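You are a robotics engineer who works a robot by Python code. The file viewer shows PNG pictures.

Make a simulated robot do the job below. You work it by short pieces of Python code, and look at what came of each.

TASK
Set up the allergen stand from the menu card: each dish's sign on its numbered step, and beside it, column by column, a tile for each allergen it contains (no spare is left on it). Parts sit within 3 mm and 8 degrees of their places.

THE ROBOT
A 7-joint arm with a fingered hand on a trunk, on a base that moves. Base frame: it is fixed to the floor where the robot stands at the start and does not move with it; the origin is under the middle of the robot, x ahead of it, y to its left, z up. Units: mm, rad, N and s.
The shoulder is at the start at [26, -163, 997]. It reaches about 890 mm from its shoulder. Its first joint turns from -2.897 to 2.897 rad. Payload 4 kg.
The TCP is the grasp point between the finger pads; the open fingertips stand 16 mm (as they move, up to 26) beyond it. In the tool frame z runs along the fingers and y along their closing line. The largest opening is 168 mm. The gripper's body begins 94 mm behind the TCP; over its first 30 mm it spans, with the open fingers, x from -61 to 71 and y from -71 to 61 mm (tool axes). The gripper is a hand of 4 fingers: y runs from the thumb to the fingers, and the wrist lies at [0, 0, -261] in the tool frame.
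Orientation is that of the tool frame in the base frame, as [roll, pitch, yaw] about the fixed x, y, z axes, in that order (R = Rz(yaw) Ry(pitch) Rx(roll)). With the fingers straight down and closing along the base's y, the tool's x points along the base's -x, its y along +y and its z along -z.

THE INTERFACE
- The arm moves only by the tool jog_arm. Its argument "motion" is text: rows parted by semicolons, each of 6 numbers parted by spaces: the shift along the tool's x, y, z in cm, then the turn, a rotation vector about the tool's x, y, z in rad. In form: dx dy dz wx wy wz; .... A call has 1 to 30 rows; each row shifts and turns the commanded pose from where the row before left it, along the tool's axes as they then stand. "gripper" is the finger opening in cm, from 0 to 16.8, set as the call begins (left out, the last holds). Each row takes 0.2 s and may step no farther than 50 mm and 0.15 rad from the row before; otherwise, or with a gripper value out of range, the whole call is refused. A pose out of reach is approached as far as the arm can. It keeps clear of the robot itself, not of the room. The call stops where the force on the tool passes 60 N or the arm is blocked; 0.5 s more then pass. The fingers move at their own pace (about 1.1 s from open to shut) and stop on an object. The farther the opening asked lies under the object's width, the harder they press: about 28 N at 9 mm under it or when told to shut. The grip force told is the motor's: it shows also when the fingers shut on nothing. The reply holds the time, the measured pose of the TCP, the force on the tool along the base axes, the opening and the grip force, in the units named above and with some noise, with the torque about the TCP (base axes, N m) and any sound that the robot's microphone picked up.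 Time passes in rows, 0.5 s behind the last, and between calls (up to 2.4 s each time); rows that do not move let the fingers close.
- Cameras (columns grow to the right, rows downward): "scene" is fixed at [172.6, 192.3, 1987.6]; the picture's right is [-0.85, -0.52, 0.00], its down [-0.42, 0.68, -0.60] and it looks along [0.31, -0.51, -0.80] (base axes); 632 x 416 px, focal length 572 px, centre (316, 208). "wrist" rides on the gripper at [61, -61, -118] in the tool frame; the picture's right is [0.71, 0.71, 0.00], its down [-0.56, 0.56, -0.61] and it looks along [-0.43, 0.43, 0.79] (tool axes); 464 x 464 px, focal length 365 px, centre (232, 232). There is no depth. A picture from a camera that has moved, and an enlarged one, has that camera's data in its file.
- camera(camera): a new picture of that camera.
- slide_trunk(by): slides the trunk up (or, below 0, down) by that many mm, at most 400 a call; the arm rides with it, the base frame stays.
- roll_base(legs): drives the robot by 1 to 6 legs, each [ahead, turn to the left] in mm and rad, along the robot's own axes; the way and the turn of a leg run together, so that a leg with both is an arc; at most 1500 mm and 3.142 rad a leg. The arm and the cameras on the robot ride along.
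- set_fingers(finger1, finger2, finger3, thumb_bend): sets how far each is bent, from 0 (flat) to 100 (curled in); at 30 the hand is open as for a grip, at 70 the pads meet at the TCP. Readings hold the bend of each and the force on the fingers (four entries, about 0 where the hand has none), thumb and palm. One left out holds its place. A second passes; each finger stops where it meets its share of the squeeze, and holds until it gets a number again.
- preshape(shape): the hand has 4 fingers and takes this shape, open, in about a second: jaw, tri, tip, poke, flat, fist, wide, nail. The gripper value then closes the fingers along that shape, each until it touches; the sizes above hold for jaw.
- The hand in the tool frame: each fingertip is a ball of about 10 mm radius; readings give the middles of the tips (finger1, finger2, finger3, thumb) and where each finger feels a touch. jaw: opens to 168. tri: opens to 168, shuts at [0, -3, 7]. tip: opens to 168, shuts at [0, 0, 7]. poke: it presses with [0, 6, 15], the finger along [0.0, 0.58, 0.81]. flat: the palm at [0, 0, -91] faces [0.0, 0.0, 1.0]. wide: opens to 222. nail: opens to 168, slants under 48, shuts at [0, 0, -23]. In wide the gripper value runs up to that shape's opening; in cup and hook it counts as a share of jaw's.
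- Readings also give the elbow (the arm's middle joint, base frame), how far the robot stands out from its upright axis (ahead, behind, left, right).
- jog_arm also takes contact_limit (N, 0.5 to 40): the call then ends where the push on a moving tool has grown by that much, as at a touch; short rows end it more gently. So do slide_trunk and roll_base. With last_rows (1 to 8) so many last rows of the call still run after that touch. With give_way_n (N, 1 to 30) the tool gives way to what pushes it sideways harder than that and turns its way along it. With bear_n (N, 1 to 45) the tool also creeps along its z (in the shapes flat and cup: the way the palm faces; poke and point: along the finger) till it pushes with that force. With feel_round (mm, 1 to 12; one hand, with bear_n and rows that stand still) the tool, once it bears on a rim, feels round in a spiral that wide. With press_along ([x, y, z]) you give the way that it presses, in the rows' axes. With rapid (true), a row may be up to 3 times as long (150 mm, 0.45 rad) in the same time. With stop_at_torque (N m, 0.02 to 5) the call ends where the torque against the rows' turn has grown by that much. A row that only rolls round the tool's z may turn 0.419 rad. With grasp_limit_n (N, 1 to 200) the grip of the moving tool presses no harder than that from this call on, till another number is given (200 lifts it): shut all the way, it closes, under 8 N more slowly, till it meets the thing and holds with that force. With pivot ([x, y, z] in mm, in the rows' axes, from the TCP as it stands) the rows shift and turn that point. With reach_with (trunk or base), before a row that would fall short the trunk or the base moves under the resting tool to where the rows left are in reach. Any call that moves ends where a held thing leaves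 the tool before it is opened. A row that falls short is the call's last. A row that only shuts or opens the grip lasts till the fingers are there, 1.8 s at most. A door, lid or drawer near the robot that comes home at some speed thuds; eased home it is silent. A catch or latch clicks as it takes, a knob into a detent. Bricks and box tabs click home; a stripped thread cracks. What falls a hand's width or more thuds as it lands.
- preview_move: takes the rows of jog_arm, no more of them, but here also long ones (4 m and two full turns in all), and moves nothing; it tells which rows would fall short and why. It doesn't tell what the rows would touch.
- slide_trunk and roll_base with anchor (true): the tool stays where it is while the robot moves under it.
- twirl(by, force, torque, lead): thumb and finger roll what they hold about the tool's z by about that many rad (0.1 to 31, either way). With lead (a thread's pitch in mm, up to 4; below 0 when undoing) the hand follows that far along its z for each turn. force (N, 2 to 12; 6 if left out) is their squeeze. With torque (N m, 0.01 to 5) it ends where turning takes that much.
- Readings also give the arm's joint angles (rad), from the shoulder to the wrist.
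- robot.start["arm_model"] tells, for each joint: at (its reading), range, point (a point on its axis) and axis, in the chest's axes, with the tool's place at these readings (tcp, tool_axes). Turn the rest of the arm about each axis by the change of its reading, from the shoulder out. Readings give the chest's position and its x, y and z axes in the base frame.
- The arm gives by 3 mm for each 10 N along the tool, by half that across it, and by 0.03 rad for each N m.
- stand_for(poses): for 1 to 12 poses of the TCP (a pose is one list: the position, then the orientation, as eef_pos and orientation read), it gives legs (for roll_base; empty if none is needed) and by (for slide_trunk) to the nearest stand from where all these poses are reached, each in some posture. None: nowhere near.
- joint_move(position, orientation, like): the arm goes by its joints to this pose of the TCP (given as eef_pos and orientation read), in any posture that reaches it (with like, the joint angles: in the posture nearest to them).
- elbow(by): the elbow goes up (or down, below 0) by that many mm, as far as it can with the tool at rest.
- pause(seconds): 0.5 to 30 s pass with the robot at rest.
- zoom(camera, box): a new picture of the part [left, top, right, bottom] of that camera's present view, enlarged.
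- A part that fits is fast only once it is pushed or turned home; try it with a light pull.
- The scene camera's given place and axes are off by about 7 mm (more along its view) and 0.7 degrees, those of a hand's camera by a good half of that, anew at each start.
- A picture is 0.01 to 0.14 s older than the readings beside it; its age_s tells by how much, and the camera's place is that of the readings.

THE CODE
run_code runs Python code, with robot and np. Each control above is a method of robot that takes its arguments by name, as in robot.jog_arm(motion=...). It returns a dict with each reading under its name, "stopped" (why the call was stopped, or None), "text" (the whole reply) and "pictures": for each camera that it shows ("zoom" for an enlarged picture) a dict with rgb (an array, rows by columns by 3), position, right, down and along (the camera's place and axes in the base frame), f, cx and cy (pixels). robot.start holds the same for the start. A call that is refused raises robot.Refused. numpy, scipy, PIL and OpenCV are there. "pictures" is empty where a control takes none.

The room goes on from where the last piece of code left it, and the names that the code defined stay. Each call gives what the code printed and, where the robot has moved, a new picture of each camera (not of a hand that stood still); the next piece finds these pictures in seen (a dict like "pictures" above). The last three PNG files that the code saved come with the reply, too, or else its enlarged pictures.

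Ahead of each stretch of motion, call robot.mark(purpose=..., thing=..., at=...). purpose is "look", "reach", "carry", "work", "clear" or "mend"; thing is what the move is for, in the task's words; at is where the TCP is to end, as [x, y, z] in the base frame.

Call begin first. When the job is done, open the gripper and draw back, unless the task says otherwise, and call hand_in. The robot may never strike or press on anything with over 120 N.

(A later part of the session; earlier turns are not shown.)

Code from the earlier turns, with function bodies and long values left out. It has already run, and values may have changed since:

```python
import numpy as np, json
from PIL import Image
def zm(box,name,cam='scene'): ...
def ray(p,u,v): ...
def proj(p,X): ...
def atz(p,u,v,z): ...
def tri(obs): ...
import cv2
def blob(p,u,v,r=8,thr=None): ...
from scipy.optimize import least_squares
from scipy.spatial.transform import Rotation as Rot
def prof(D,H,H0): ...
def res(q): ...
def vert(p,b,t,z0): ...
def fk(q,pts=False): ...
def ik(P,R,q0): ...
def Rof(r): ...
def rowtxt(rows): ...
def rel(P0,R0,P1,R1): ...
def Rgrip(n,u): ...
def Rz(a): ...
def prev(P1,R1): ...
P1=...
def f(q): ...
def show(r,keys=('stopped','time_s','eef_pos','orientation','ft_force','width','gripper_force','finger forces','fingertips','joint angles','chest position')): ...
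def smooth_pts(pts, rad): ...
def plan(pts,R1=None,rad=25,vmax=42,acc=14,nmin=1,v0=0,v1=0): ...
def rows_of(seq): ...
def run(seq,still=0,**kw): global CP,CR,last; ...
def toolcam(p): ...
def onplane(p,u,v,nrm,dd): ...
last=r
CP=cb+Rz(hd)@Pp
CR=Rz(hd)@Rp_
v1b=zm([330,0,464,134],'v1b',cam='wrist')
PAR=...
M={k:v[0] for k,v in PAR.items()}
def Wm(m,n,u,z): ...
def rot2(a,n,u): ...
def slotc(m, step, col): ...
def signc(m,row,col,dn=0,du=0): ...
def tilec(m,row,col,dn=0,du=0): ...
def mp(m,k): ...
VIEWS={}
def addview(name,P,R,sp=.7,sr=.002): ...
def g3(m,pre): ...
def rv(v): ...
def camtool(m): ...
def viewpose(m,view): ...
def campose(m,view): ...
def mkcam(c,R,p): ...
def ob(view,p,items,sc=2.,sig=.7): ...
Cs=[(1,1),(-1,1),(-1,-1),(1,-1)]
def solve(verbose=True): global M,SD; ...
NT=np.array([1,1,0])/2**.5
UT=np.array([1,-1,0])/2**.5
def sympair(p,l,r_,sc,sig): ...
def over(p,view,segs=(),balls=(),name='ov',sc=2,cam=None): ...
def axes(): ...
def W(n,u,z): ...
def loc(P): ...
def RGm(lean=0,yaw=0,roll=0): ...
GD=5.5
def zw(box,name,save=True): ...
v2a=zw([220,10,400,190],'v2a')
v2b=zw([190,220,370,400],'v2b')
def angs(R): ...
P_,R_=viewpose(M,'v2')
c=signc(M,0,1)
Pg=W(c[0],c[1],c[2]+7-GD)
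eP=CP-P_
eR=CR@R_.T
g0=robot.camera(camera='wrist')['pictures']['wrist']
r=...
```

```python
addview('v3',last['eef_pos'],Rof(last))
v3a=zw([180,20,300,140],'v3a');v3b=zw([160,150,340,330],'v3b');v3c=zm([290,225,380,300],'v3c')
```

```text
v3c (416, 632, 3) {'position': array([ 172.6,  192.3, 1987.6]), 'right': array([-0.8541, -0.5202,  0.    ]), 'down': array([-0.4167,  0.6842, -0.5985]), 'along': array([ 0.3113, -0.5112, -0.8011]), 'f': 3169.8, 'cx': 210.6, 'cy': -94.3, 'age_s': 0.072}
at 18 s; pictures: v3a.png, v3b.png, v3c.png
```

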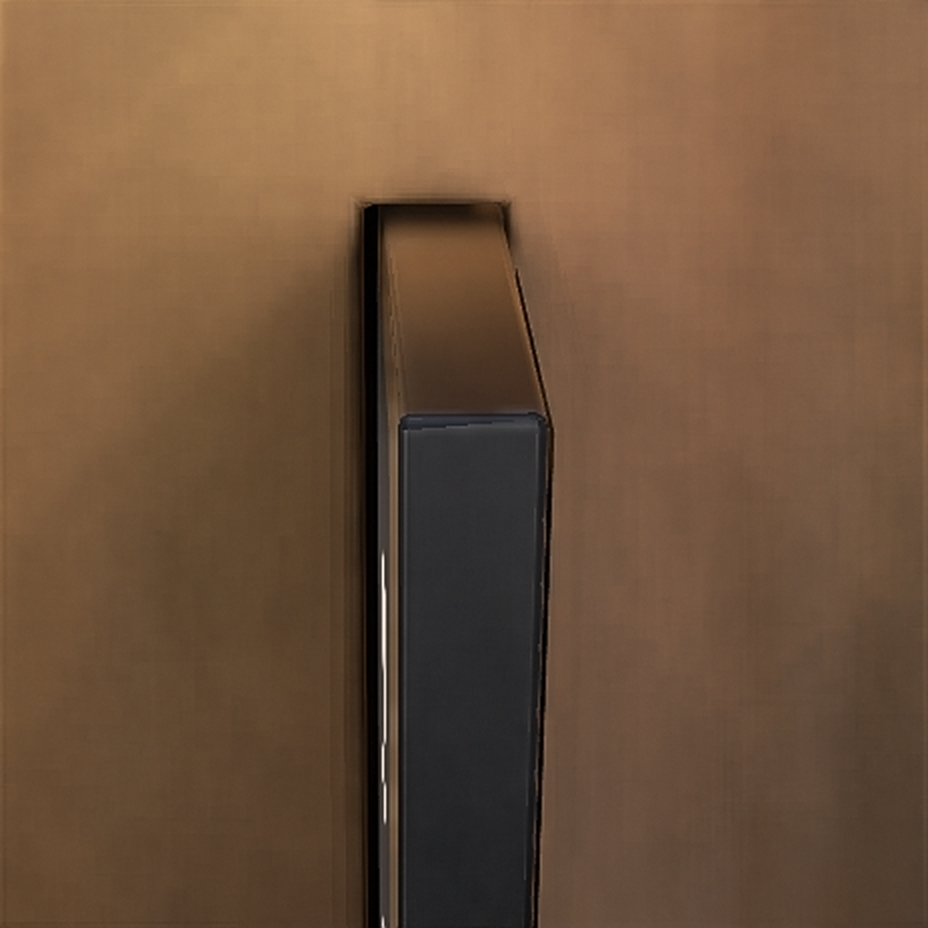

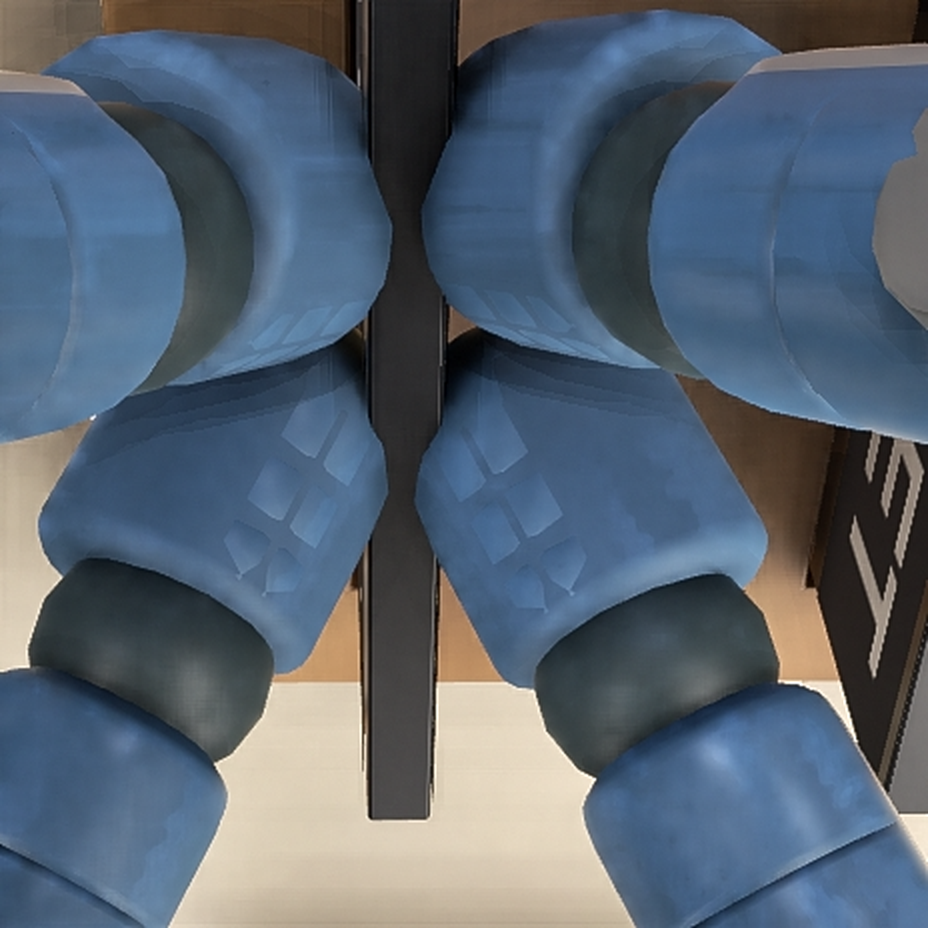

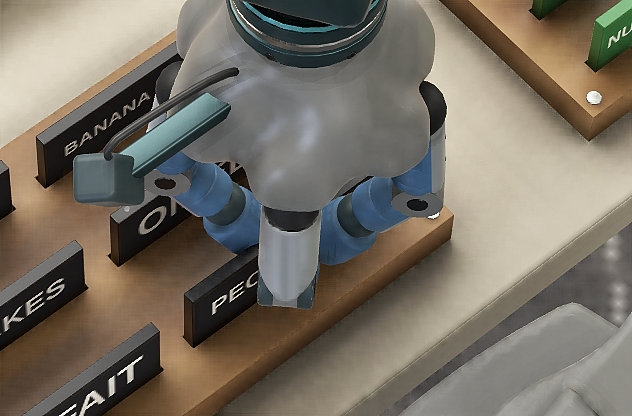

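```python
LEAN=.05;HP=45.
def place_pose(step,col,above,hb=(0,0,47.),lean=None,yaw=0,roll=0):
    # TCP pose such that the part's bottom middle (hb: n,u,z in the hand) is `above` over the slot mouth
    R=RGm(LEAN if lean is None else lean,yaw,roll)
    b=hb[0]*NT+hb[1]*UT+np.array([0,0,hb[2]])
    return W(*(slotc(M,step,col)+[0,0,above]))-R@b,R
Ph,Rh=place_pose(5,-1,8)
robot.mark(purpose='carry',thing='PECAN ROLL sign',at=[float(v) for v in place_pose(5,-1,-12)[0]])
zc=M['ZT']+122
s1=plan([CP+[0,0,18]],acc=6,v1=10)
def chain(*parts):
    # parts: (pts,R,kwargs), planned one after another
    global CP,CR
    p0,r0=CP,CR;out=[]
    for pts,R,kw in parts:
        s=plan(pts,R,**kw);out+=s;CP,CR=s[-1]
    CP,CR=p0,r0;return out
seq=chain(([CP+[0,0,18]],None,dict(acc=6,v1=10)),([np.r_[CP[:2],zc],np.r_[Ph[:2],zc],Ph],Rh,dict(v0=12,rad=[16,28])))
print(len(seq));print(robot.preview_move(motion=rowtxt(rows_of(seq)))['text'].split('\n')[0])
r=run(seq);print(r['text']);print(loc(r['eef_pos']),angs(Rof(r)),loc(CP))
addview('v4',last['eef_pos'],Rof(last))
v4a=zw([170,0,310,140],'v4a');v4b=zw([160,240,320,400],'v4b')
```

```text
14
every row is in reach
time_s: 21.7
eef_pos: [746.5, -302.8, 890.4]
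orientation: [3.104, -0.033, 0.459]
ft_force: [0.4, 0.7, -0.7]
torque: [-0.03, 0.02, 0.01]
width: 12.0
gripper_force: 12.0
shape: jaw
bend: [68.0, 68.0, 69.0, 67.0]
finger forces: [11.1, 11.7, 12.3, 0.1, 11.2, 0.0]
fingertips: [[14.8, 0.3, 4.9], [0.2, 14.7, 6.3], [-12.3, 0.1, 5.5], [-0.1, -12.9, 6.4]]
touch: [[10.4, -4.4, 5.0], [-5.1, 10.0, 6.5], [-8.6, 3.3, 6.4], [4.3, -7.5, 5.7]]
joint angles: [1.096, -1.56, 0.539, 1.634, 0.052, 0.93, 1.443]
elbow: [495.8, -387.6, 1283.8]
joints allow a turn about the tool's z of: [1.571, -4.363]
trunk travel left (down, up): [-561.0, 29.0]
robot x, y, heading: [219.7, -288.3, -0.087]
stands out: [588.0, 262.0, 267.0, 267.0]
chest position: [220.3, -289.7, 1078.8]
chest axes: [[0.9959, -0.0908, 0.0], [0.0908, 0.9959, 0.0], [0.0, 0.0, 1.0]]
[ 13.49 -87.57  89.78] [ 0.0499 -0.0032  0.0012] [ 15.33 -89.3   89.94]
at 22 s; pictures: scene, wrist, v4a.png, v4b.png
```

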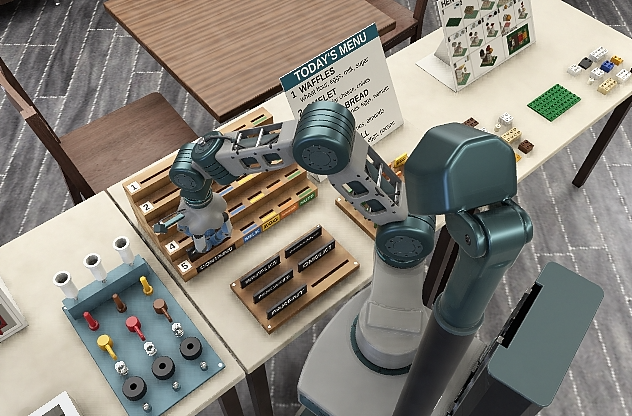

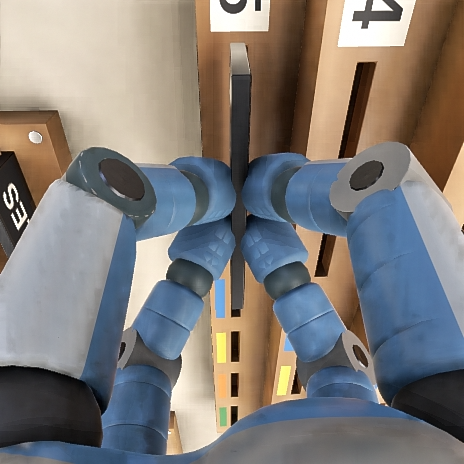

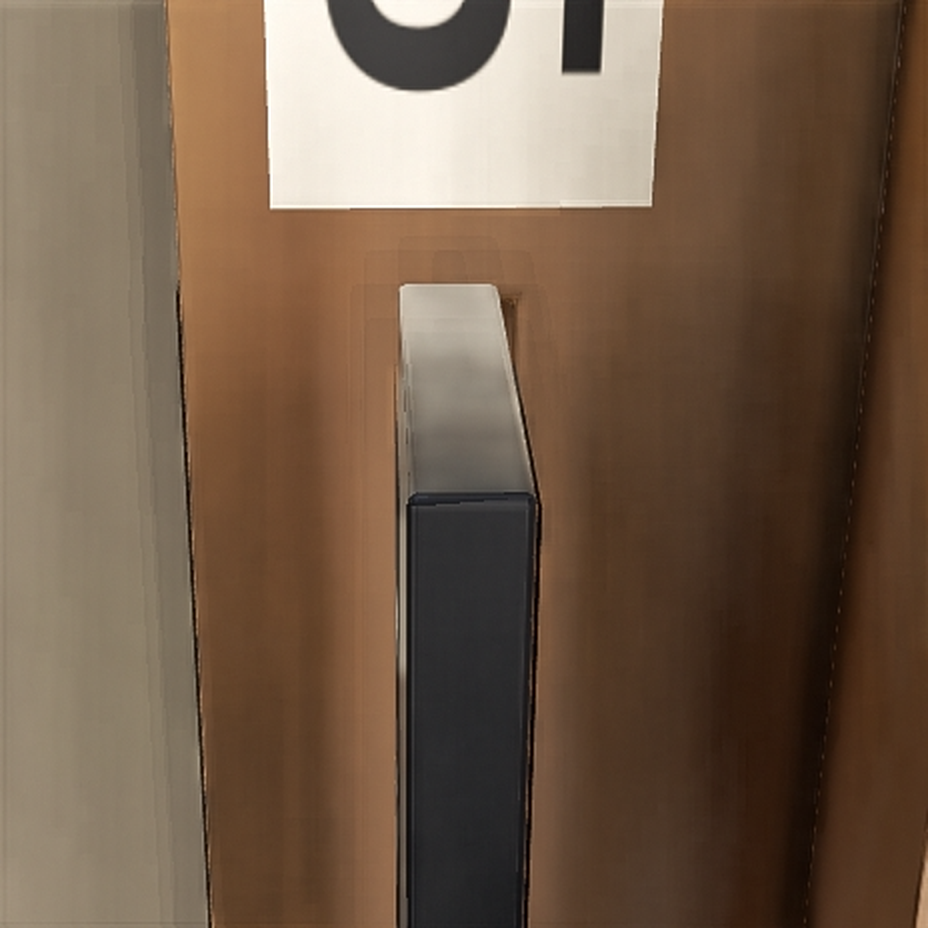

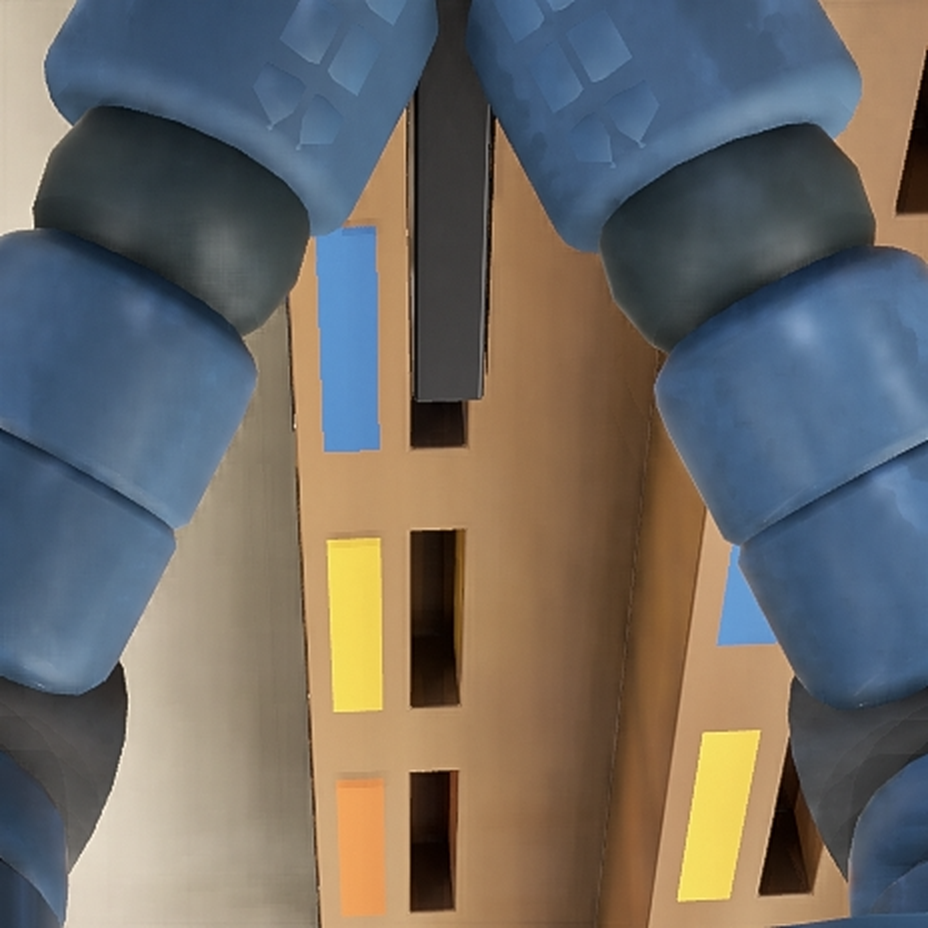

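```python
v4c=zw([310,0,450,140],'v4c');v4d=zw([270,200,370,300],'v4d')
```

```text
at 22 s; pictures: v4c.png, v4d.png
```

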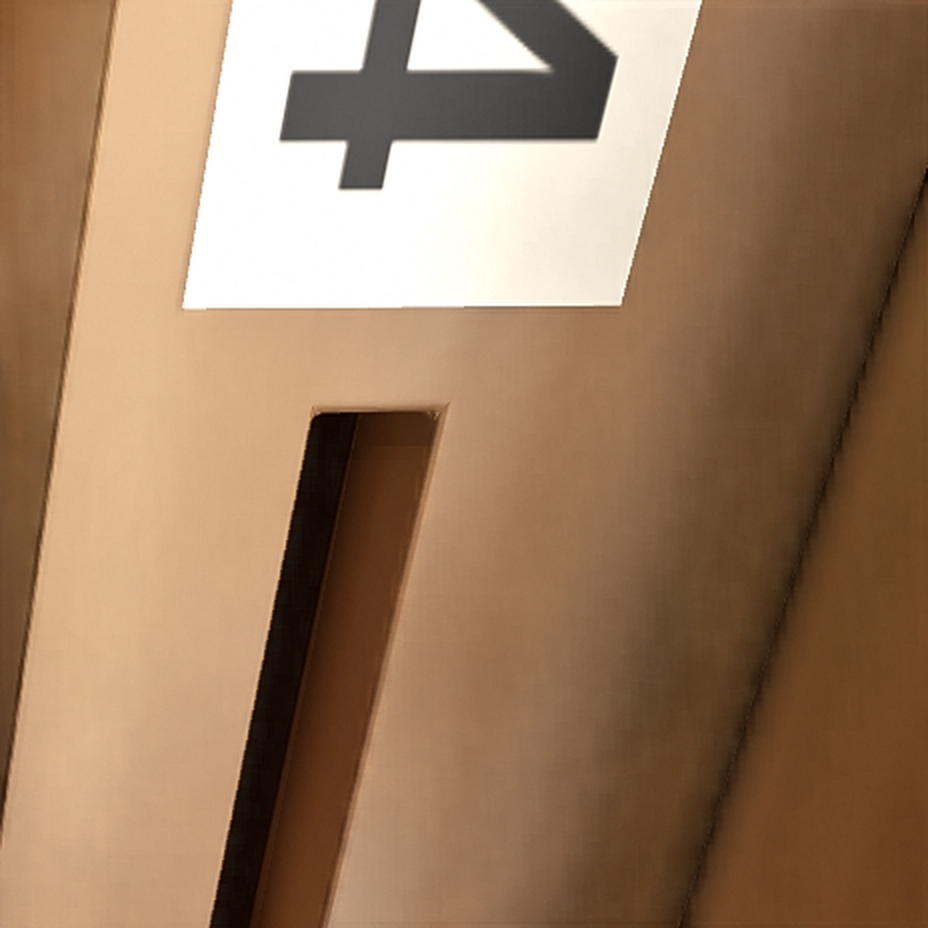

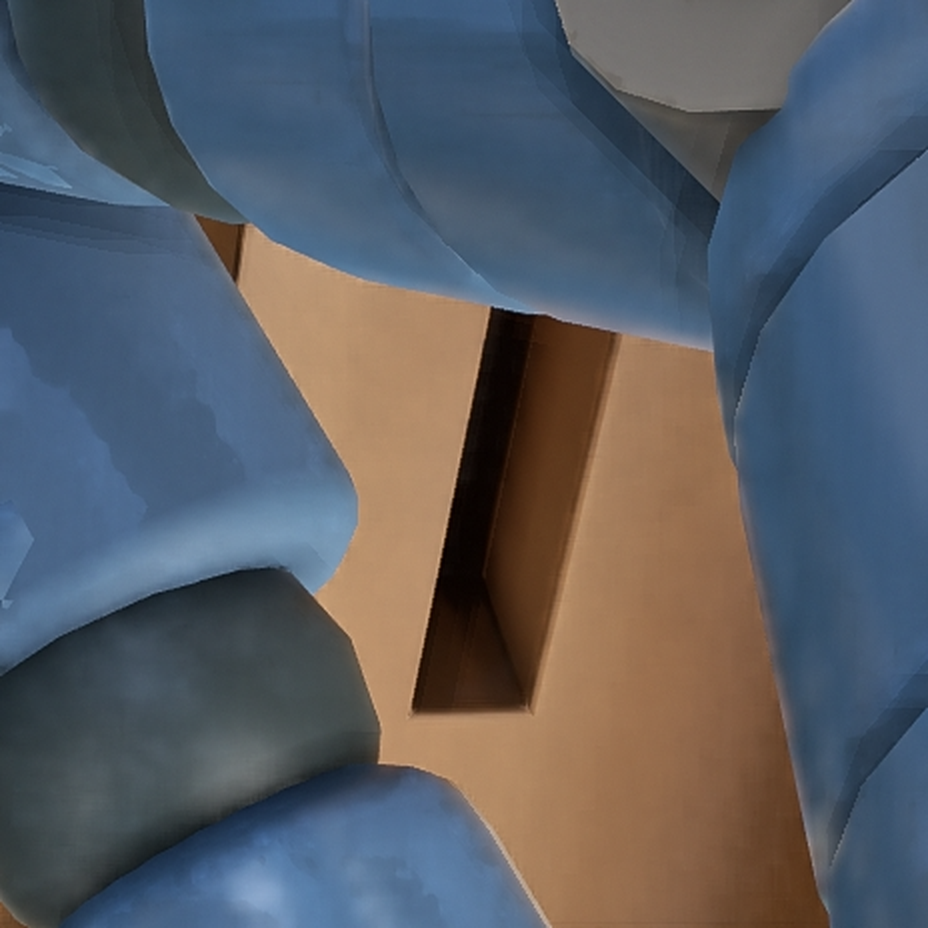

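```python
for k,v in dict(ln0=(5,3),ln1=(30,3),lu=(-28,3),cn0=(3,2),cn1=(10,2),cl=(40,1),lz=(.2,.2),sd=(12,2)).items(): PAR[k]=v;M[k]=v[0]
_mp0=mp
def mp(m,k):
    if k[0]=='lab':
        i=5-k[1];return Wm(m,i*m['D']+m['ln0' if k[2]<0 else 'ln1'],m['lu'],m['H0']+i*m['H']+m['lz'])
    if k[0]=='col':
        i=5-k[1];return Wm(m,i*m['D']+m['cn0' if k[3]<0 else 'cn1'],m['tu']-k[2]*m['tp']+k[4]*m['cl']/2,m['H0']+i*m['H']+m['lz'])
    if k[0]=='floor': return _mp0(m,('slot',)+k[1:])-[0,0,m['sd']]
    return _mp0(m,k)
ob('v4',v4a,[(('lab',5,-1),(271,209)),(('lab',5,1),(652,206)),(('slot',5,-1,1,1),(517,301))])
ob('v4',v4c,[(('lab',4,-1),(183,309)),(('lab',4,1),(622,305)),(('slot',4,-1,-1,1),(312,412)),(('slot',4,-1,1,1),(443,410))])
ob('v4',v4d,[(('slot',4,-1,-1,-1),(413,711)),(('slot',4,-1,1,-1),(528,709)),(('floor',4,-1,1,-1),(484,577))],sig=1)
ob('v4',v4b,[(('col',5,0,-1,-1),(325,452)),(('col',5,0,1,-1),(380,451)),(('col',5,1,-1,1),(328,539)),(('col',5,1,1,1),(381,538)),(('col',5,1,-1,-1),(334,712)),(('col',5,1,1,-1),(383,711)),(('col',5,2,-1,1),(337,779)),(('col',5,2,1,1),(384,778)),
 (('slot',5,0,-1,-1),(411,447)),(('slot',5,0,1,-1),(467,446)),(('slot',5,1,-1,1),(410,531)),(('slot',5,1,1,1),(465,530)),(('slot',5,1,-1,-1),(410,707)),(('slot',5,1,1,-1),(460,705)),(('slot',5,2,-1,1),(410,772)),(('slot',5,2,1,1),(458,771)),(('slot',5,2,-1,-1),(409,912)),(('slot',5,2,1,-1),(455,911)),
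 (('col',4,1,-1,1),(702,731)),(('col',4,1,1,1),(760,730)),(('col',4,1,-1,-1),(677,902)),(('col',4,1,1,-1),(729,900)),(('col',4,0,-1,-1),(718,645)),(('slot',4,1,-1,-1),(759,895)),(('slot',4,1,1,-1),(812,893))])
ob('v1',v1b,[(('col',5,1,-1,1),(574,209)),(('col',5,1,1,1),(642,207)),(('col',5,1,-1,-1),(478,608)),(('col',5,1,1,-1),(542,606)),(('col',5,2,-1,1),(439,765)),(('col',5,2,1,1),(500,763))])
solve()
HB=np.array([NT,UT,[0,0,-1]]).T  # part frame (n,u,up) in the tool
def heldfit(items,Lp_,H=None,verbose=True):
    # items: (pic,(sn,su,top?1:0),(u,v) in 2x px). returns top-middle position and rotation in the tool frame
    c,R=camtool(M)
    def f(x):
        Rp=HB@rv(x[3:6]);t=HB@x[:3];out=[]
        for p,(a,b,top),q in items:
            X=t+Rp@np.array([a*2.92,b*Lp_/2,0 if top else -x[6]])
            out+=list((proj(mkcam(c,R,p),X)[0]-np.array(q)/2)/.7)
        return np.r_[out,x[0]/2,x[1]/3,(x[2]+2)/3,x[3]/.03,x[4]/.05,x[5]/.03,(x[6]-(H or 45))/(.05 if H else 2)]
    s=least_squares(f,[0,0,-2,0,0,0,45.],x_scale=[1,1,1,.01,.01,.01,1]);x=s.x
    if verbose: print('held',np.round(x,4),'sd',np.round(np.sqrt(np.diag(np.linalg.inv(s.jac.T@s.jac))),4),'res',np.round(s.fun[:-7],1))
    return HB@x[:3],HB@rv(x[3:6]),x[6]
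held=heldfit([(v4a,(-1,1,1),(407,497)),(v4a,(1,1,1),(537,495)),(v4a,(-1,1,0),(400,286)),(v4a,(1,1,0),(499,285)),(v4b,(-1,-1,1),(415,401)),(v4b,(1,-1,1),(484,400))],110)
def report(view,held,Lp_,step,col):
    P,R=viewpose(M,view);t,Rp,H=held;sc=slotc(M,step,col)
    for b in (1,0,-1): print('bottom',b,np.round(loc(P+R@(t+Rp@np.array([0,b*Lp_/2,-H])))-sc-[0,b*Lp_/2,0],2))
    print('est',loc(P),angs(R),'read',loc(VIEWS[view][0]),angs(VIEWS[view][1]),'cmd',loc(CP),angs(CR))
report('v4',held,110,5,-1)
```

```text
rms 0.6916183041050599
[('w0', ('sign', 0, 1, -1, 1), array([-0.9,  3. ])), ('w0', ('sign', 0, 0, -1, -1), array([0. , 3.4])), ('v1', ('tile', 2, 0, -1, 1), array([-2.7,  0.7]))]
Ox 761.7±0.6; Oy -215.9±1; ZT 800.6±3; a -0.3286±0.002; L 403.7±0.4; D 45.01±0.04; H 30.02±0.05; H0 35.03±0.3; sn 17.67±0.3; sw 7.336±0.06; ssu -89.28±0.3; ssl 111.2±0.2; tu -194.4±0.3; tp 58.01±0.04; tl 41.18±0.1; rz 19.96±0.3; hs 32.57±0.2; ht 32.71±0.1; Sn -205.6±0.3; Sp 50.02±0.04; Su -143.7±0.3; Sq 128±0.05; Sa 9.874e-05±0.0004; Tn -212.6±0.3; Tp 36.03±0.04; Tu -461.1±0.4; Tq 58.02±0.05; Ta -0.0001495±0.0005; SL 110±0.05; TL 39.95±0.05; th 5.846±0.06; rsw 7.29±0.09; rsl 112.5±0.1; d0n -223.4±0.4; d0u -79.16±0.4; d0N 135.8±0.5; d0U 256.8±0.4; d1n -225.7±0.4; d1u -430±0.4; d1N 170.2±0.4; d1U 236.8±0.5; scx -7.063±2; srx -0.000953±0.001; wcx -1.118±0.6; wrx -0.00535±0.001; scy -0.0816±2; sry 0.01025±0.001; wcy -1.927±0.7; wry -0.003143±0.001; scz 1.405±4; srz 0.001629±0.002; wcz 0.7888±3; wrz -0.0009213±0.002; ln0 5.617±0.3; ln1 29.7±0.3; lu -28.31±0.3; cn0 3.103±0.3; cn1 10.1±0.3; cl 40.12±0.1; lz 0.4585±0.08; sd 11.55±0.2
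held [ 8.62400e-01  9.55800e-01 -2.10100e-01  1.32000e-02  1.01000e-02
  3.00000e-04  4.29261e+01] sd [4.9000e-02 1.9340e-01 4.4570e-01 5.0000e-03 1.8000e-03 9.0000e-04
 1.2954e+00] res [ 0.9 -0.6 -0.9  0.6  0.3 -0.4 -0.4  0.2  0.1 -0.1 -0.   0.2]
bottom 1 [-1.55  3.87 12.46]
bottom 0 [-1.41  3.87 11.86]
bottom -1 [-1.26  3.87 11.26]
est [ 13.74 -86.84  89.95] [ 0.0487 -0.0022  0.0018] read [ 13.62 -87.15  89.84] [ 0.0499 -0.0032  0.0015] cmd [ 15.46 -88.88  90.  ] [0.05   0.     0.0004]
at 22 s; pictures: none, as the robot has not moved
```

```python
it4=[(v4a,(-1,1,1),(407,497)),(v4a,(1,1,1),(537,495)),(v4a,(-1,1,0),(400,286)),(v4a,(1,1,0),(499,285)),(v4b,(-1,-1,1),(415,401)),(v4b,(1,-1,1),(484,400))]
held=heldfit(it4,110,H=44.5);report('v4',held,110,5,-1)
def bottom_off(view,held,step,col):
    P,R=viewpose(M,view);t,Rp,H=held
    return loc(P+R@(t+Rp@np.array([0,0,-H])))-slotc(M,step,col)
def dW(d):
    n,u=axes();return d[0]*n+d[1]*u+np.array([0,0,d[2]])
e=bottom_off('v4',held,5,-1)
T=CP+dW([-e[0],-e[1],3-e[2]])
r=run(plan([T],Rz(-.002)@CR,acc=5));print(loc(r['eef_pos']),angs(Rof(r)),loc(CP),r['ft_force'])
addview('v5',last['eef_pos'],Rof(last))
v5a=zw([170,0,310,140],'v5a');v5b=zw([160,240,320,400],'v5b');v5c=zw([310,0,450,140],'v5c')
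```

```text
held [ 8.75200e-01  7.37600e-01 -7.03400e-01  7.50000e-03  9.30000e-03
  1.00000e-04  4.44975e+01] sd [0.0479 0.0532 0.151  0.0013 0.0017 0.0009 0.05  ] res [ 1.2 -0.6 -1.2  0.7  0.9 -0.4 -0.9  0.2  0.2 -0.1 -0.1  0.3]
bottom 1 [-1.4   3.41 10.08]
bottom 0 [-1.27  3.41  9.8 ]
bottom -1 [-1.15  3.42  9.51]
est [ 13.74 -86.84  89.95] [ 0.0487 -0.0022  0.0018] read [ 13.62 -87.15  89.84] [ 0.0499 -0.0032  0.0015] cmd [ 15.46 -88.88  90.  ] [0.05   0.     0.0004]
[ 14.95 -91.03  81.84] [ 0.0499 -0.0004  0.0015] [ 16.73 -92.29  83.2 ] [-0.5, 0.7, 0.0]
at 23 s; pictures: scene, wrist, v5a.png, v5b.png, v5c.png
```

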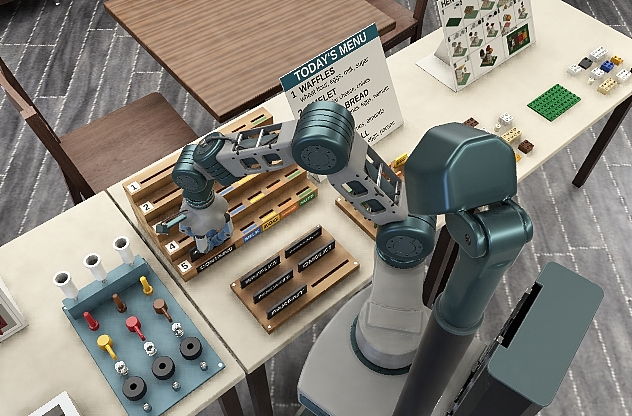

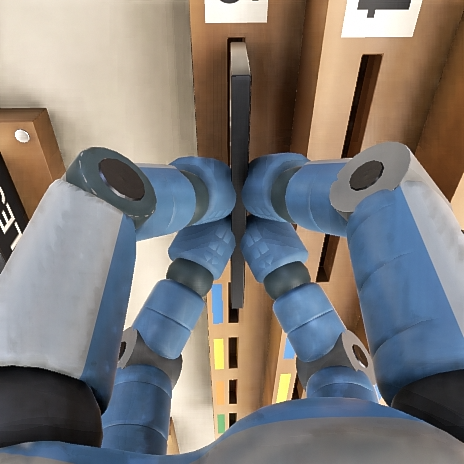

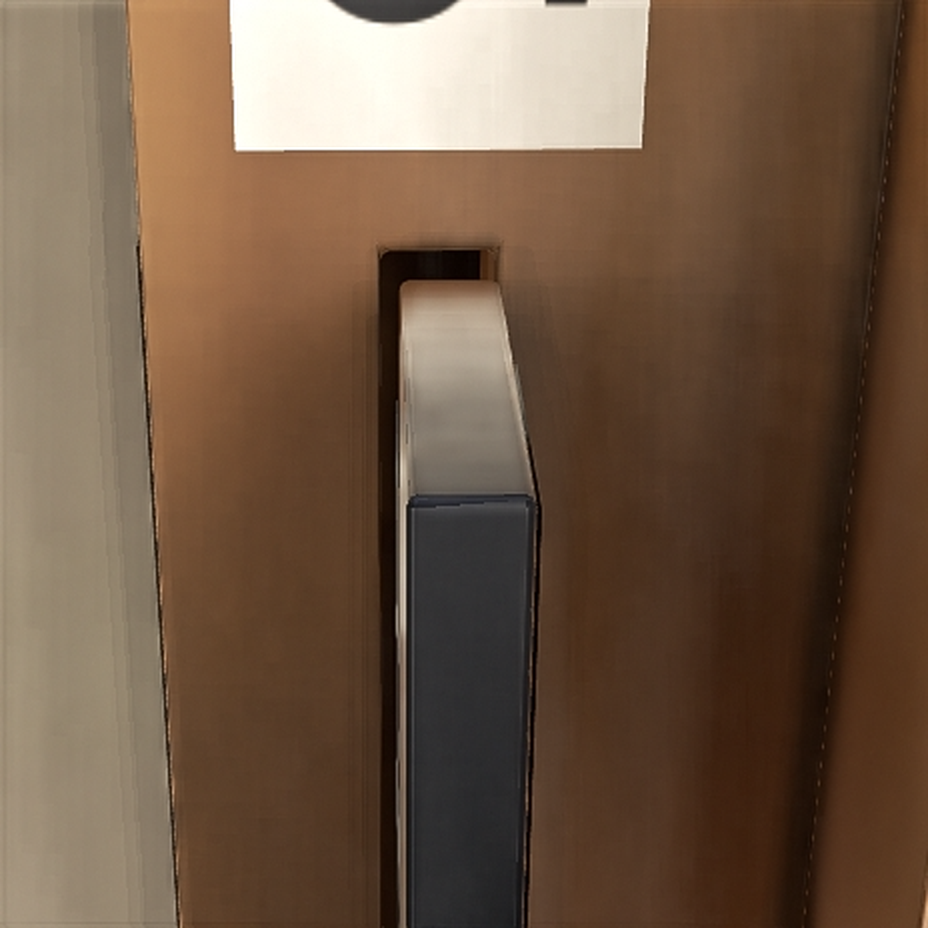

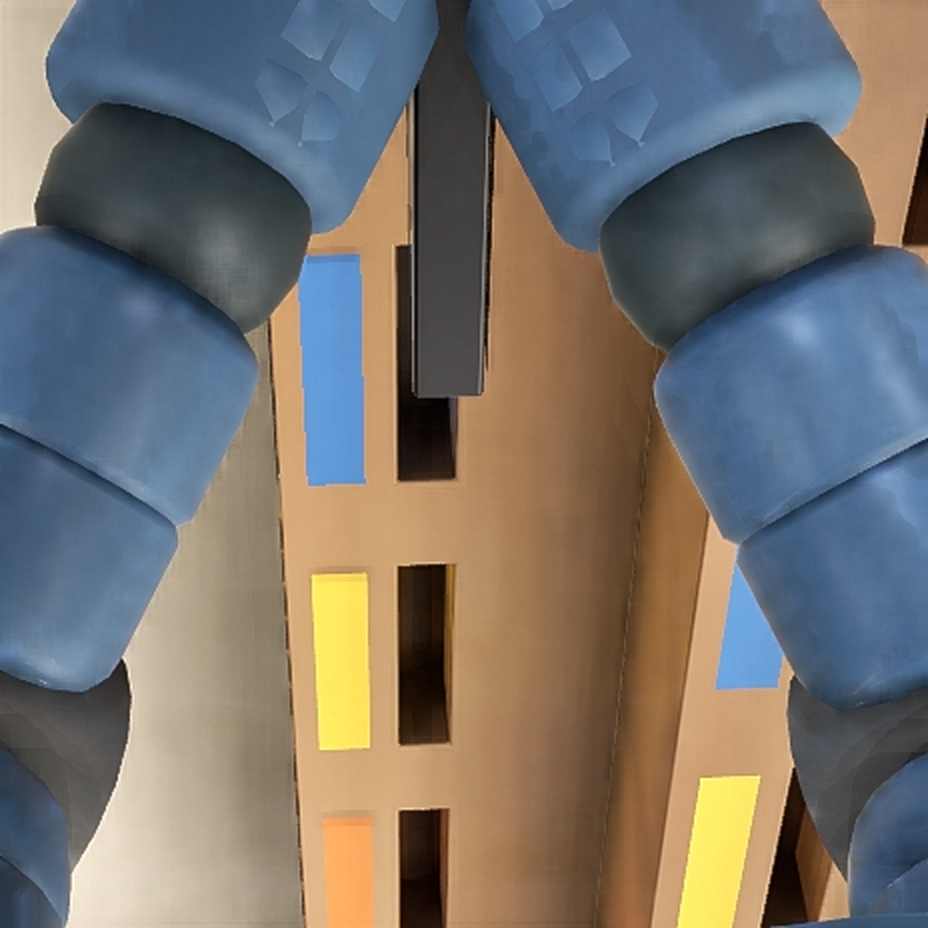

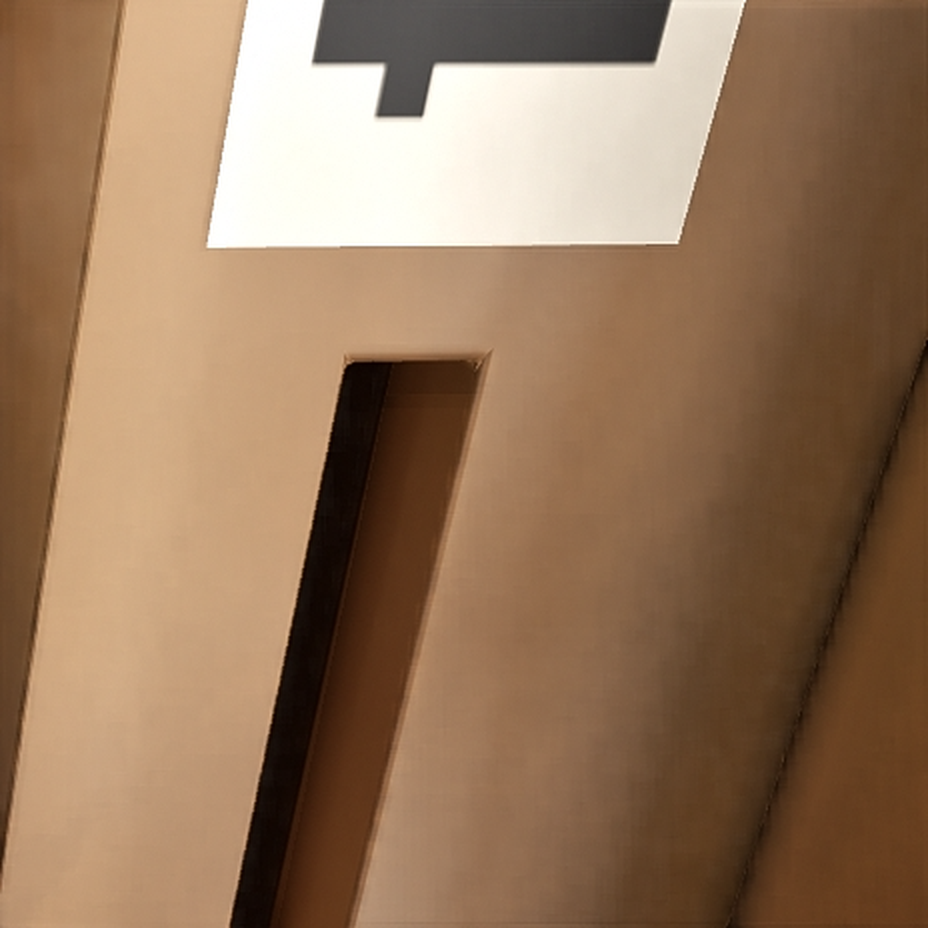

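```python
ob('v5',v5a,[(('lab',5,-1),(235,151)),(('lab',5,1),(642,148)),(('slot',5,-1,-1,1),(380,250)),(('slot',5,-1,1,1),(497,249))])
ob('v5',v5c,[(('lab',4,-1),(207,248)),(('lab',4,1),(679,244)),(('slot',4,-1,-1,1),(345,362)),(('slot',4,-1,1,1),(484,360))])
ob('v5',v5b,[(('col',5,0,-1,-1),(309,486)),(('col',5,0,1,-1),(365,484)),(('col',5,1,-1,1),(312,574)),(('col',5,1,1,1),(367,573)),(('col',5,1,-1,-1),(319,750)),(('col',5,1,1,-1),(370,749)),
 (('slot',5,0,-1,-1),(398,480)),(('slot',5,0,1,-1),(457,479)),(('slot',5,1,-1,1),(398,566)),(('slot',5,1,1,1),(455,565)),(('slot',5,1,-1,-1),(399,745)),(('slot',5,1,1,-1),(451,743)),(('slot',5,2,-1,1),(399,811)),(('slot',5,2,1,1),(449,809)),
 (('col',4,1,-1,1),(700,777)),(('col',4,1,1,1),(760,775)),(('col',4,0,-1,-1),(716,690)),(('col',4,0,1,-1),(777,688))])
solve(False)
held=heldfit([(v5a,(-1,1,1),(407,499)),(v5a,(1,1,1),(537,498)),(v5a,(-1,1,0),(400,282)),(v5a,(1,1,0),(499,281)),(v5b,(-1,-1,1),(415,397)),(v5b,(1,-1,1),(484,396))],110,H=44.5)
report('v5',held,110,5,-1)
```

```text
held [ 8.74800e-01  9.17600e-01 -9.91100e-01  1.40000e-02  9.90000e-03
  1.30000e-03  4.44978e+01] sd [0.0479 0.0533 0.1514 0.0013 0.0017 0.0009 0.05  ] res [ 1.1 -0.2 -1.1  0.3  0.8 -0.4 -0.8  0.2  0.2 -0.1 -0.1  0.2]
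bottom 1 [ 0.56 -0.76  1.99]
bottom 0 [ 0.71 -0.76  1.29]
bottom -1 [ 0.85 -0.75  0.6 ]
est [ 15.72 -91.52  81.72] [ 0.049  -0.0013  0.0008] read [ 15.24 -91.4   81.96] [ 0.0499 -0.0004  0.0005] cmd [ 17.03 -92.67  83.31] [ 0.05   -0.0001 -0.0027]
at 23 s; pictures: none, as the robot has not moved
```

```python
T=CP+dW([-.65,.7,0])
r=run([(T,CR)]);print(loc(r['eef_pos']),angs(Rof(r)),loc(CP),r['ft_force'])
addview('v6',last['eef_pos'],Rof(last))
v6a=zw([170,0,310,140],'v6a');v6b=zw([160,240,320,400],'v6b');v6c=zw([310,0,450,140],'v6c')
```

```text
[ 15.36 -89.88  82.16] [ 0.0499 -0.0004  0.0005] [ 16.38 -91.97  83.31] [0.1, 0.0, -0.6]
at 24 s; pictures: scene, wrist, v6a.png, v6b.png, v6c.png
```

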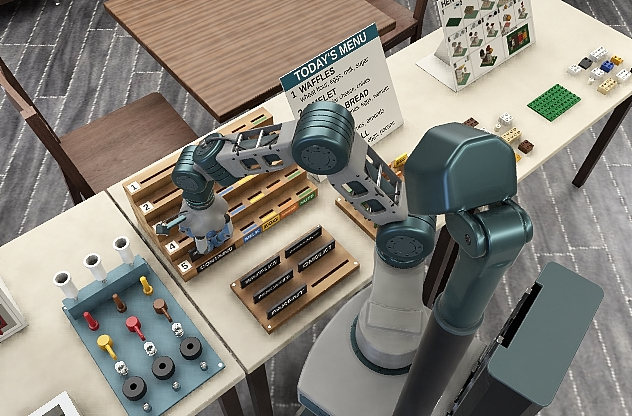

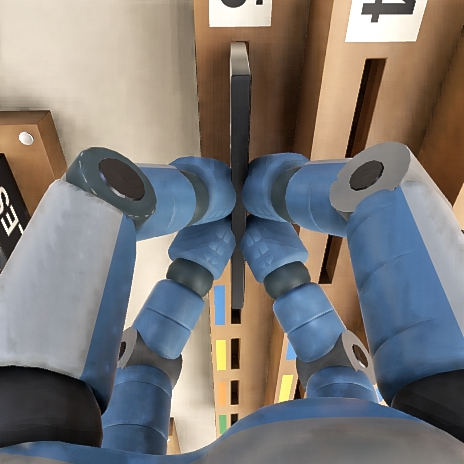

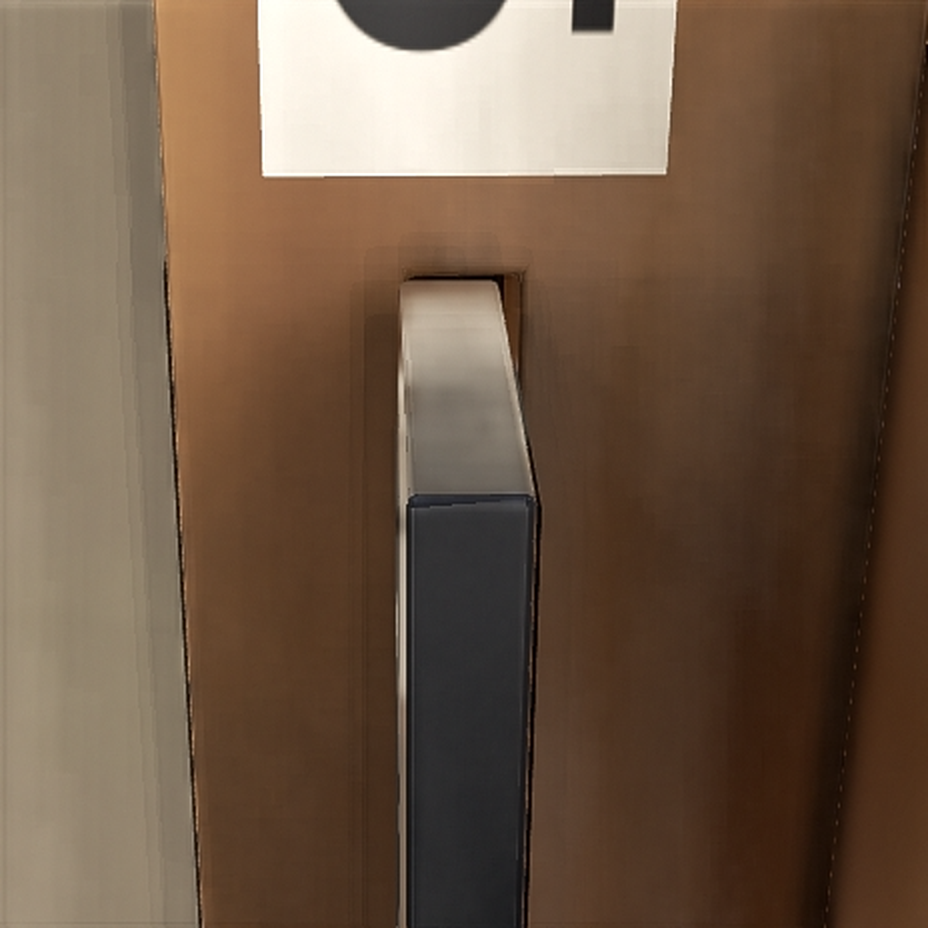

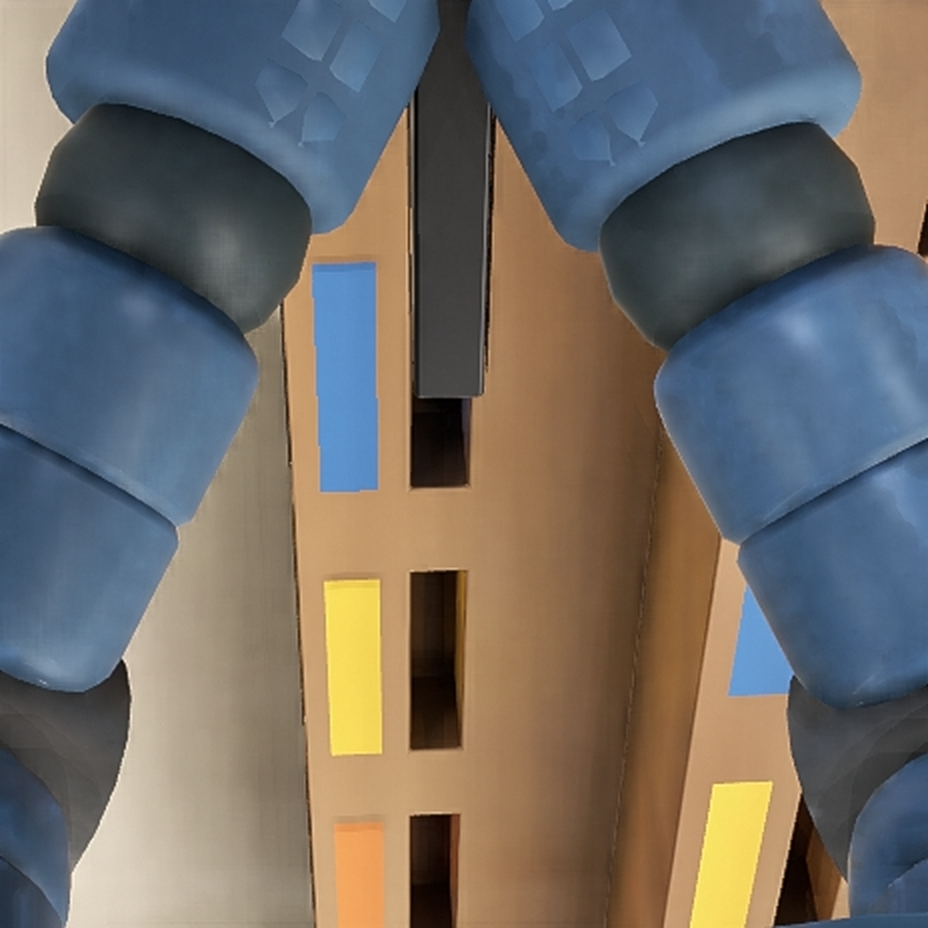

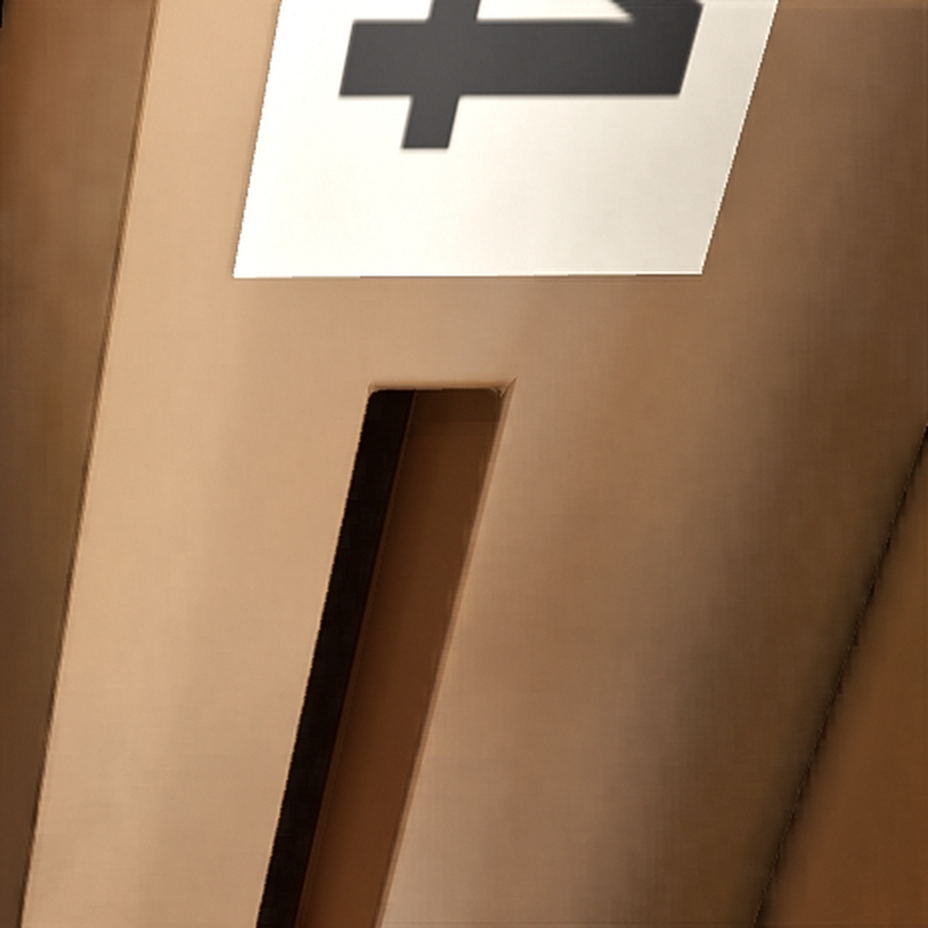

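```python
from scipy.ndimage import map_coordinates,gaussian_filter
from matplotlib.path import Path as MPath
FM=[[(0,190),(55,172),(75,143),(120,143),(150,158),(175,150),(215,150),(238,165),(262,148),(310,148),(345,152),(375,137),(412,140),(420,165),(464,195),(464,464),(0,464)]]
WIN=[[(229,262),(249,262),(262,290),(268,305),(279,345),(296,362),(293,385),(290,396),(250,406),(215,424),(172,420),(186,365),(186,345),(199,320),(208,295),(221,278)]]
def tofull(p,q): return (q-[p['cx'],p['cy']])*365.3/p['f']+232
def free(p,q,heldpoly=None):
    f=tofull(p,q);ok=~MPath(FM[0]).contains_points(f)|MPath(WIN[0]).contains_points(f)
    if heldpoly is not None: ok&=~MPath(heldpoly).contains_points(f)
    h,w=p['rgb'].shape[:2];return ok&(q[:,0]>8)&(q[:,0]<w-8)&(q[:,1]>8)&(q[:,1]<h-8)
PLACED=set()
def stand_edges(steps):
    E=[]
    for st in steps:
        a,b=mp(M,('lab',st,-1)),mp(M,('lab',st,1));u=axes()[1]*22
        E+=[(a,b),(a,a+u),(b,b+u)]
        for col in range(-1,4):
            if (st,col) not in PLACED:
                c=[mp(M,('slot',st,col)+k) for k in Cs];E+=[(c[0],c[1]),(c[1],c[2]),(c[2],c[3]),(c[3],c[0])]
            if col>=0:
                c=[mp(M,('col',st,col)+k) for k in Cs];E+=[(c[0],c[1]),(c[1],c[2]),(c[2],c[3]),(c[3],c[0])]
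    return E
def boxes(): # occluders: (lo,hi) in stand axes
    B=[]
    for i in range(5): B.append(([i*M['D'],-M['L'],0],[5*M['D'],0,M['H0']+i*M['H']-.6]))
    for st,col in PLACED:
        c=slotc(M,st,col);l=55 if col<0 else 20;B.append((c+[-5.5,-l-1.5,0],c+[5.5,l+1.5,35]))
    return B
def visible(c,X,B):
    n,u=axes();Q=np.array([n,u,[0,0,1]]);o=Q@(c-W(0,0,0));d=(X-c)@Q.T;ok=np.ones(len(X),bool)
    for lo_,hi_ in B:
        t1=(np.array(lo_)-o)/d;t2=(np.array(hi_)-o)/d
        a=np.minimum(t1,t2).max(1);b=np.maximum(t1,t2).min(1);ok&=~((a<b)&(a<.999)&(b>0))
    return ok
def samples(E,step=1.2,m=.9):
    X=[];D=[]
    for a,b in E:
        l=np.linalg.norm(b-a);k=max(3,min(int(l/step),14));t=np.linspace(m/l,1-m/l,k)
        X+=list(a+t[:,None]*(b-a));D+=[(b-a)/l]*k
    return np.array(X),np.array(D)
def gimg(p):
    if '_g' not in p: p['_g']=gaussian_filter(np.sqrt(p['rgb'].astype(float)),(.8,.8,0))
    return p['_g']
def profile(p,q,nr,offs):
    g=gimg(p);pts=q[:,None,:]+offs[None,:,None]*nr[:,None,:]-.5
    f=lambda s:np.stack([map_coordinates(g[...,c],[(pts+s*nr[:,None,:])[...,1],(pts+s*nr[:,None,:])[...,0]],order=1,mode='nearest') for c in range(3)],-1)
    return np.linalg.norm(f(.75)-f(-.75),axis=-1)
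def normals(cam,X,D):
    q=proj(cam,X);t=proj(cam,X+D*.5)-q;t/=np.linalg.norm(t,axis=1)[:,None];return q,np.stack([-t[:,1],t[:,0]],1)
def fitpose(pics,P,R,E,B=(),heldpoly=None,rng=2.5,verbose=True):
    ct,Rc=camtool(M);X,D=samples(E);n,u=axes()
    def cam(x,p):
        R1=rv(x[3:])@R;return mkcam(P+x[:3]+R1@ct,R1@Rc,p)
    x=np.zeros(6);vis=visible(cam(x,pics[0])['position'],X,B);X,D=X[vis],D[vis]
    best=-1
    sets=[]
    for p in pics:
        q,nr=normals(cam(x,p),X,D);ok=free(p,q,heldpoly)
        if ok.sum():
            offs=np.arange(-45,45.1,1);pr=np.minimum(gaussian_filter(profile(p,q[ok],nr[ok],offs),(0,1.5)),1.5);sets.append((p,X[ok],q[ok],nr[ok],pr))
    for dz in (-1,0,1):
      for dn in np.arange(-rng,rng+.1,.33):
        for du in np.arange(-rng,rng+.1,.33):
            xx=np.r_[dW([dn,du,dz]),0,0,0];s=0
            for p,Xs,q,nr,pr in sets:
                k=np.clip(np.round(((proj(cam(xx,p),Xs)-q)*nr).sum(1)+45).astype(int),0,90);s+=pr[np.arange(len(k)),k].sum()
            if s>best: best,x=s,xx
    for w in (6,4,3):
        data=[]
        for p in pics:
            q,nr=normals(cam(x,p),X,D);ok=free(p,q,heldpoly)
            if not ok.sum(): continue
            offs=np.arange(-w,w+.01,.25);pr=profile(p,q[ok],nr[ok],offs);k=pr.argmax(1);g=(k>0)&(k<len(offs)-1)&(pr.max(1)>.5)
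            data.append((p,X[ok][g],q[ok][g]+offs[k][g][:,None]*nr[ok][g],nr[ok][g]))
        def f(x): return np.r_[np.concatenate([((proj(cam(x,p),Xs)-q)*nr).sum(1)/1.2 for p,Xs,q,nr in data if len(Xs)]),x[:3]/.8,x[3:]/.002]
        s=least_squares(f,x,x_scale=[1,1,1,.003,.003,.003],loss='soft_l1',f_scale=.8);x=s.x
    P1,R1=P+x[:3],rv(x[3:])@R
    if verbose: print('fit n=%d med=%.2fpx'%(len(s.fun)-6,1.2*np.median(np.abs(s.fun[:-6]))),'est',loc(P1),angs(R1),'read',loc(P),angs(R),'cmd',loc(CP),angs(CR))
    return P1,R1
def hpoly(held,Lp_,mg=3):
    t,Rp,H=held;cam=mkcam(*camtool(M),dict(f=365.3,cx=232,cy=232))
    q=proj(cam,np.array([t+Rp@np.array([a*(3+mg/2.5),b*(Lp_/2+mg/2.5),z]) for a in(-1,1) for b in(-1,1) for z in(0,-H)]))
    return cv2.convexHull(q.astype(np.float32))[:,0]
def offs_(P,R,held,Lp_,step,col):
    t,Rp,H=held;sc=slotc(M,step,col)
    return np.array([np.round(loc(P+R@(t+Rp@np.array([0,b*Lp_/2,-H])))-sc-[0,b*Lp_/2,0],2) for b in (1,0,-1)])
E5=stand_edges([5,4,3]);hp=hpoly(held,110)
for nm,pics in (('v4',[v4a,v4b,v4c]),('v5',[v5a,v5b,v5c]),('v6',[v6a,v6b,v6c])):
    P1,R1=fitpose(pics,*VIEWS[nm],E5,boxes(),hp);print(nm,loc(viewpose(M,nm)[0]),offs_(P1,R1,held,110,5,-1)[1])
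def shots(): return [zw(b,'',False) for b in ([170,0,310,140],[160,240,320,400],[310,0,450,140])]
P1,R1=fitpose(shots(),np.array(last['eef_pos']),Rof(last),E5,boxes(),hp);print('again',offs_(P1,R1,held,110,5,-1)[1])
r=robot.pause(seconds=.5);last=r
P1,R1=fitpose(shots(),np.array(last['eef_pos']),Rof(last),E5,boxes(),hp);print(r['time_s'],offs_(P1,R1,held,110,5,-1))
```

```text
Traceback (most recent call last):
  File "code30", line 2, in <module>
    from matplotlib.path import Path as MPath
ModuleNotFoundError: No module named 'matplotlib'
at 24 s; pictures: none, as the robot has not moved
```

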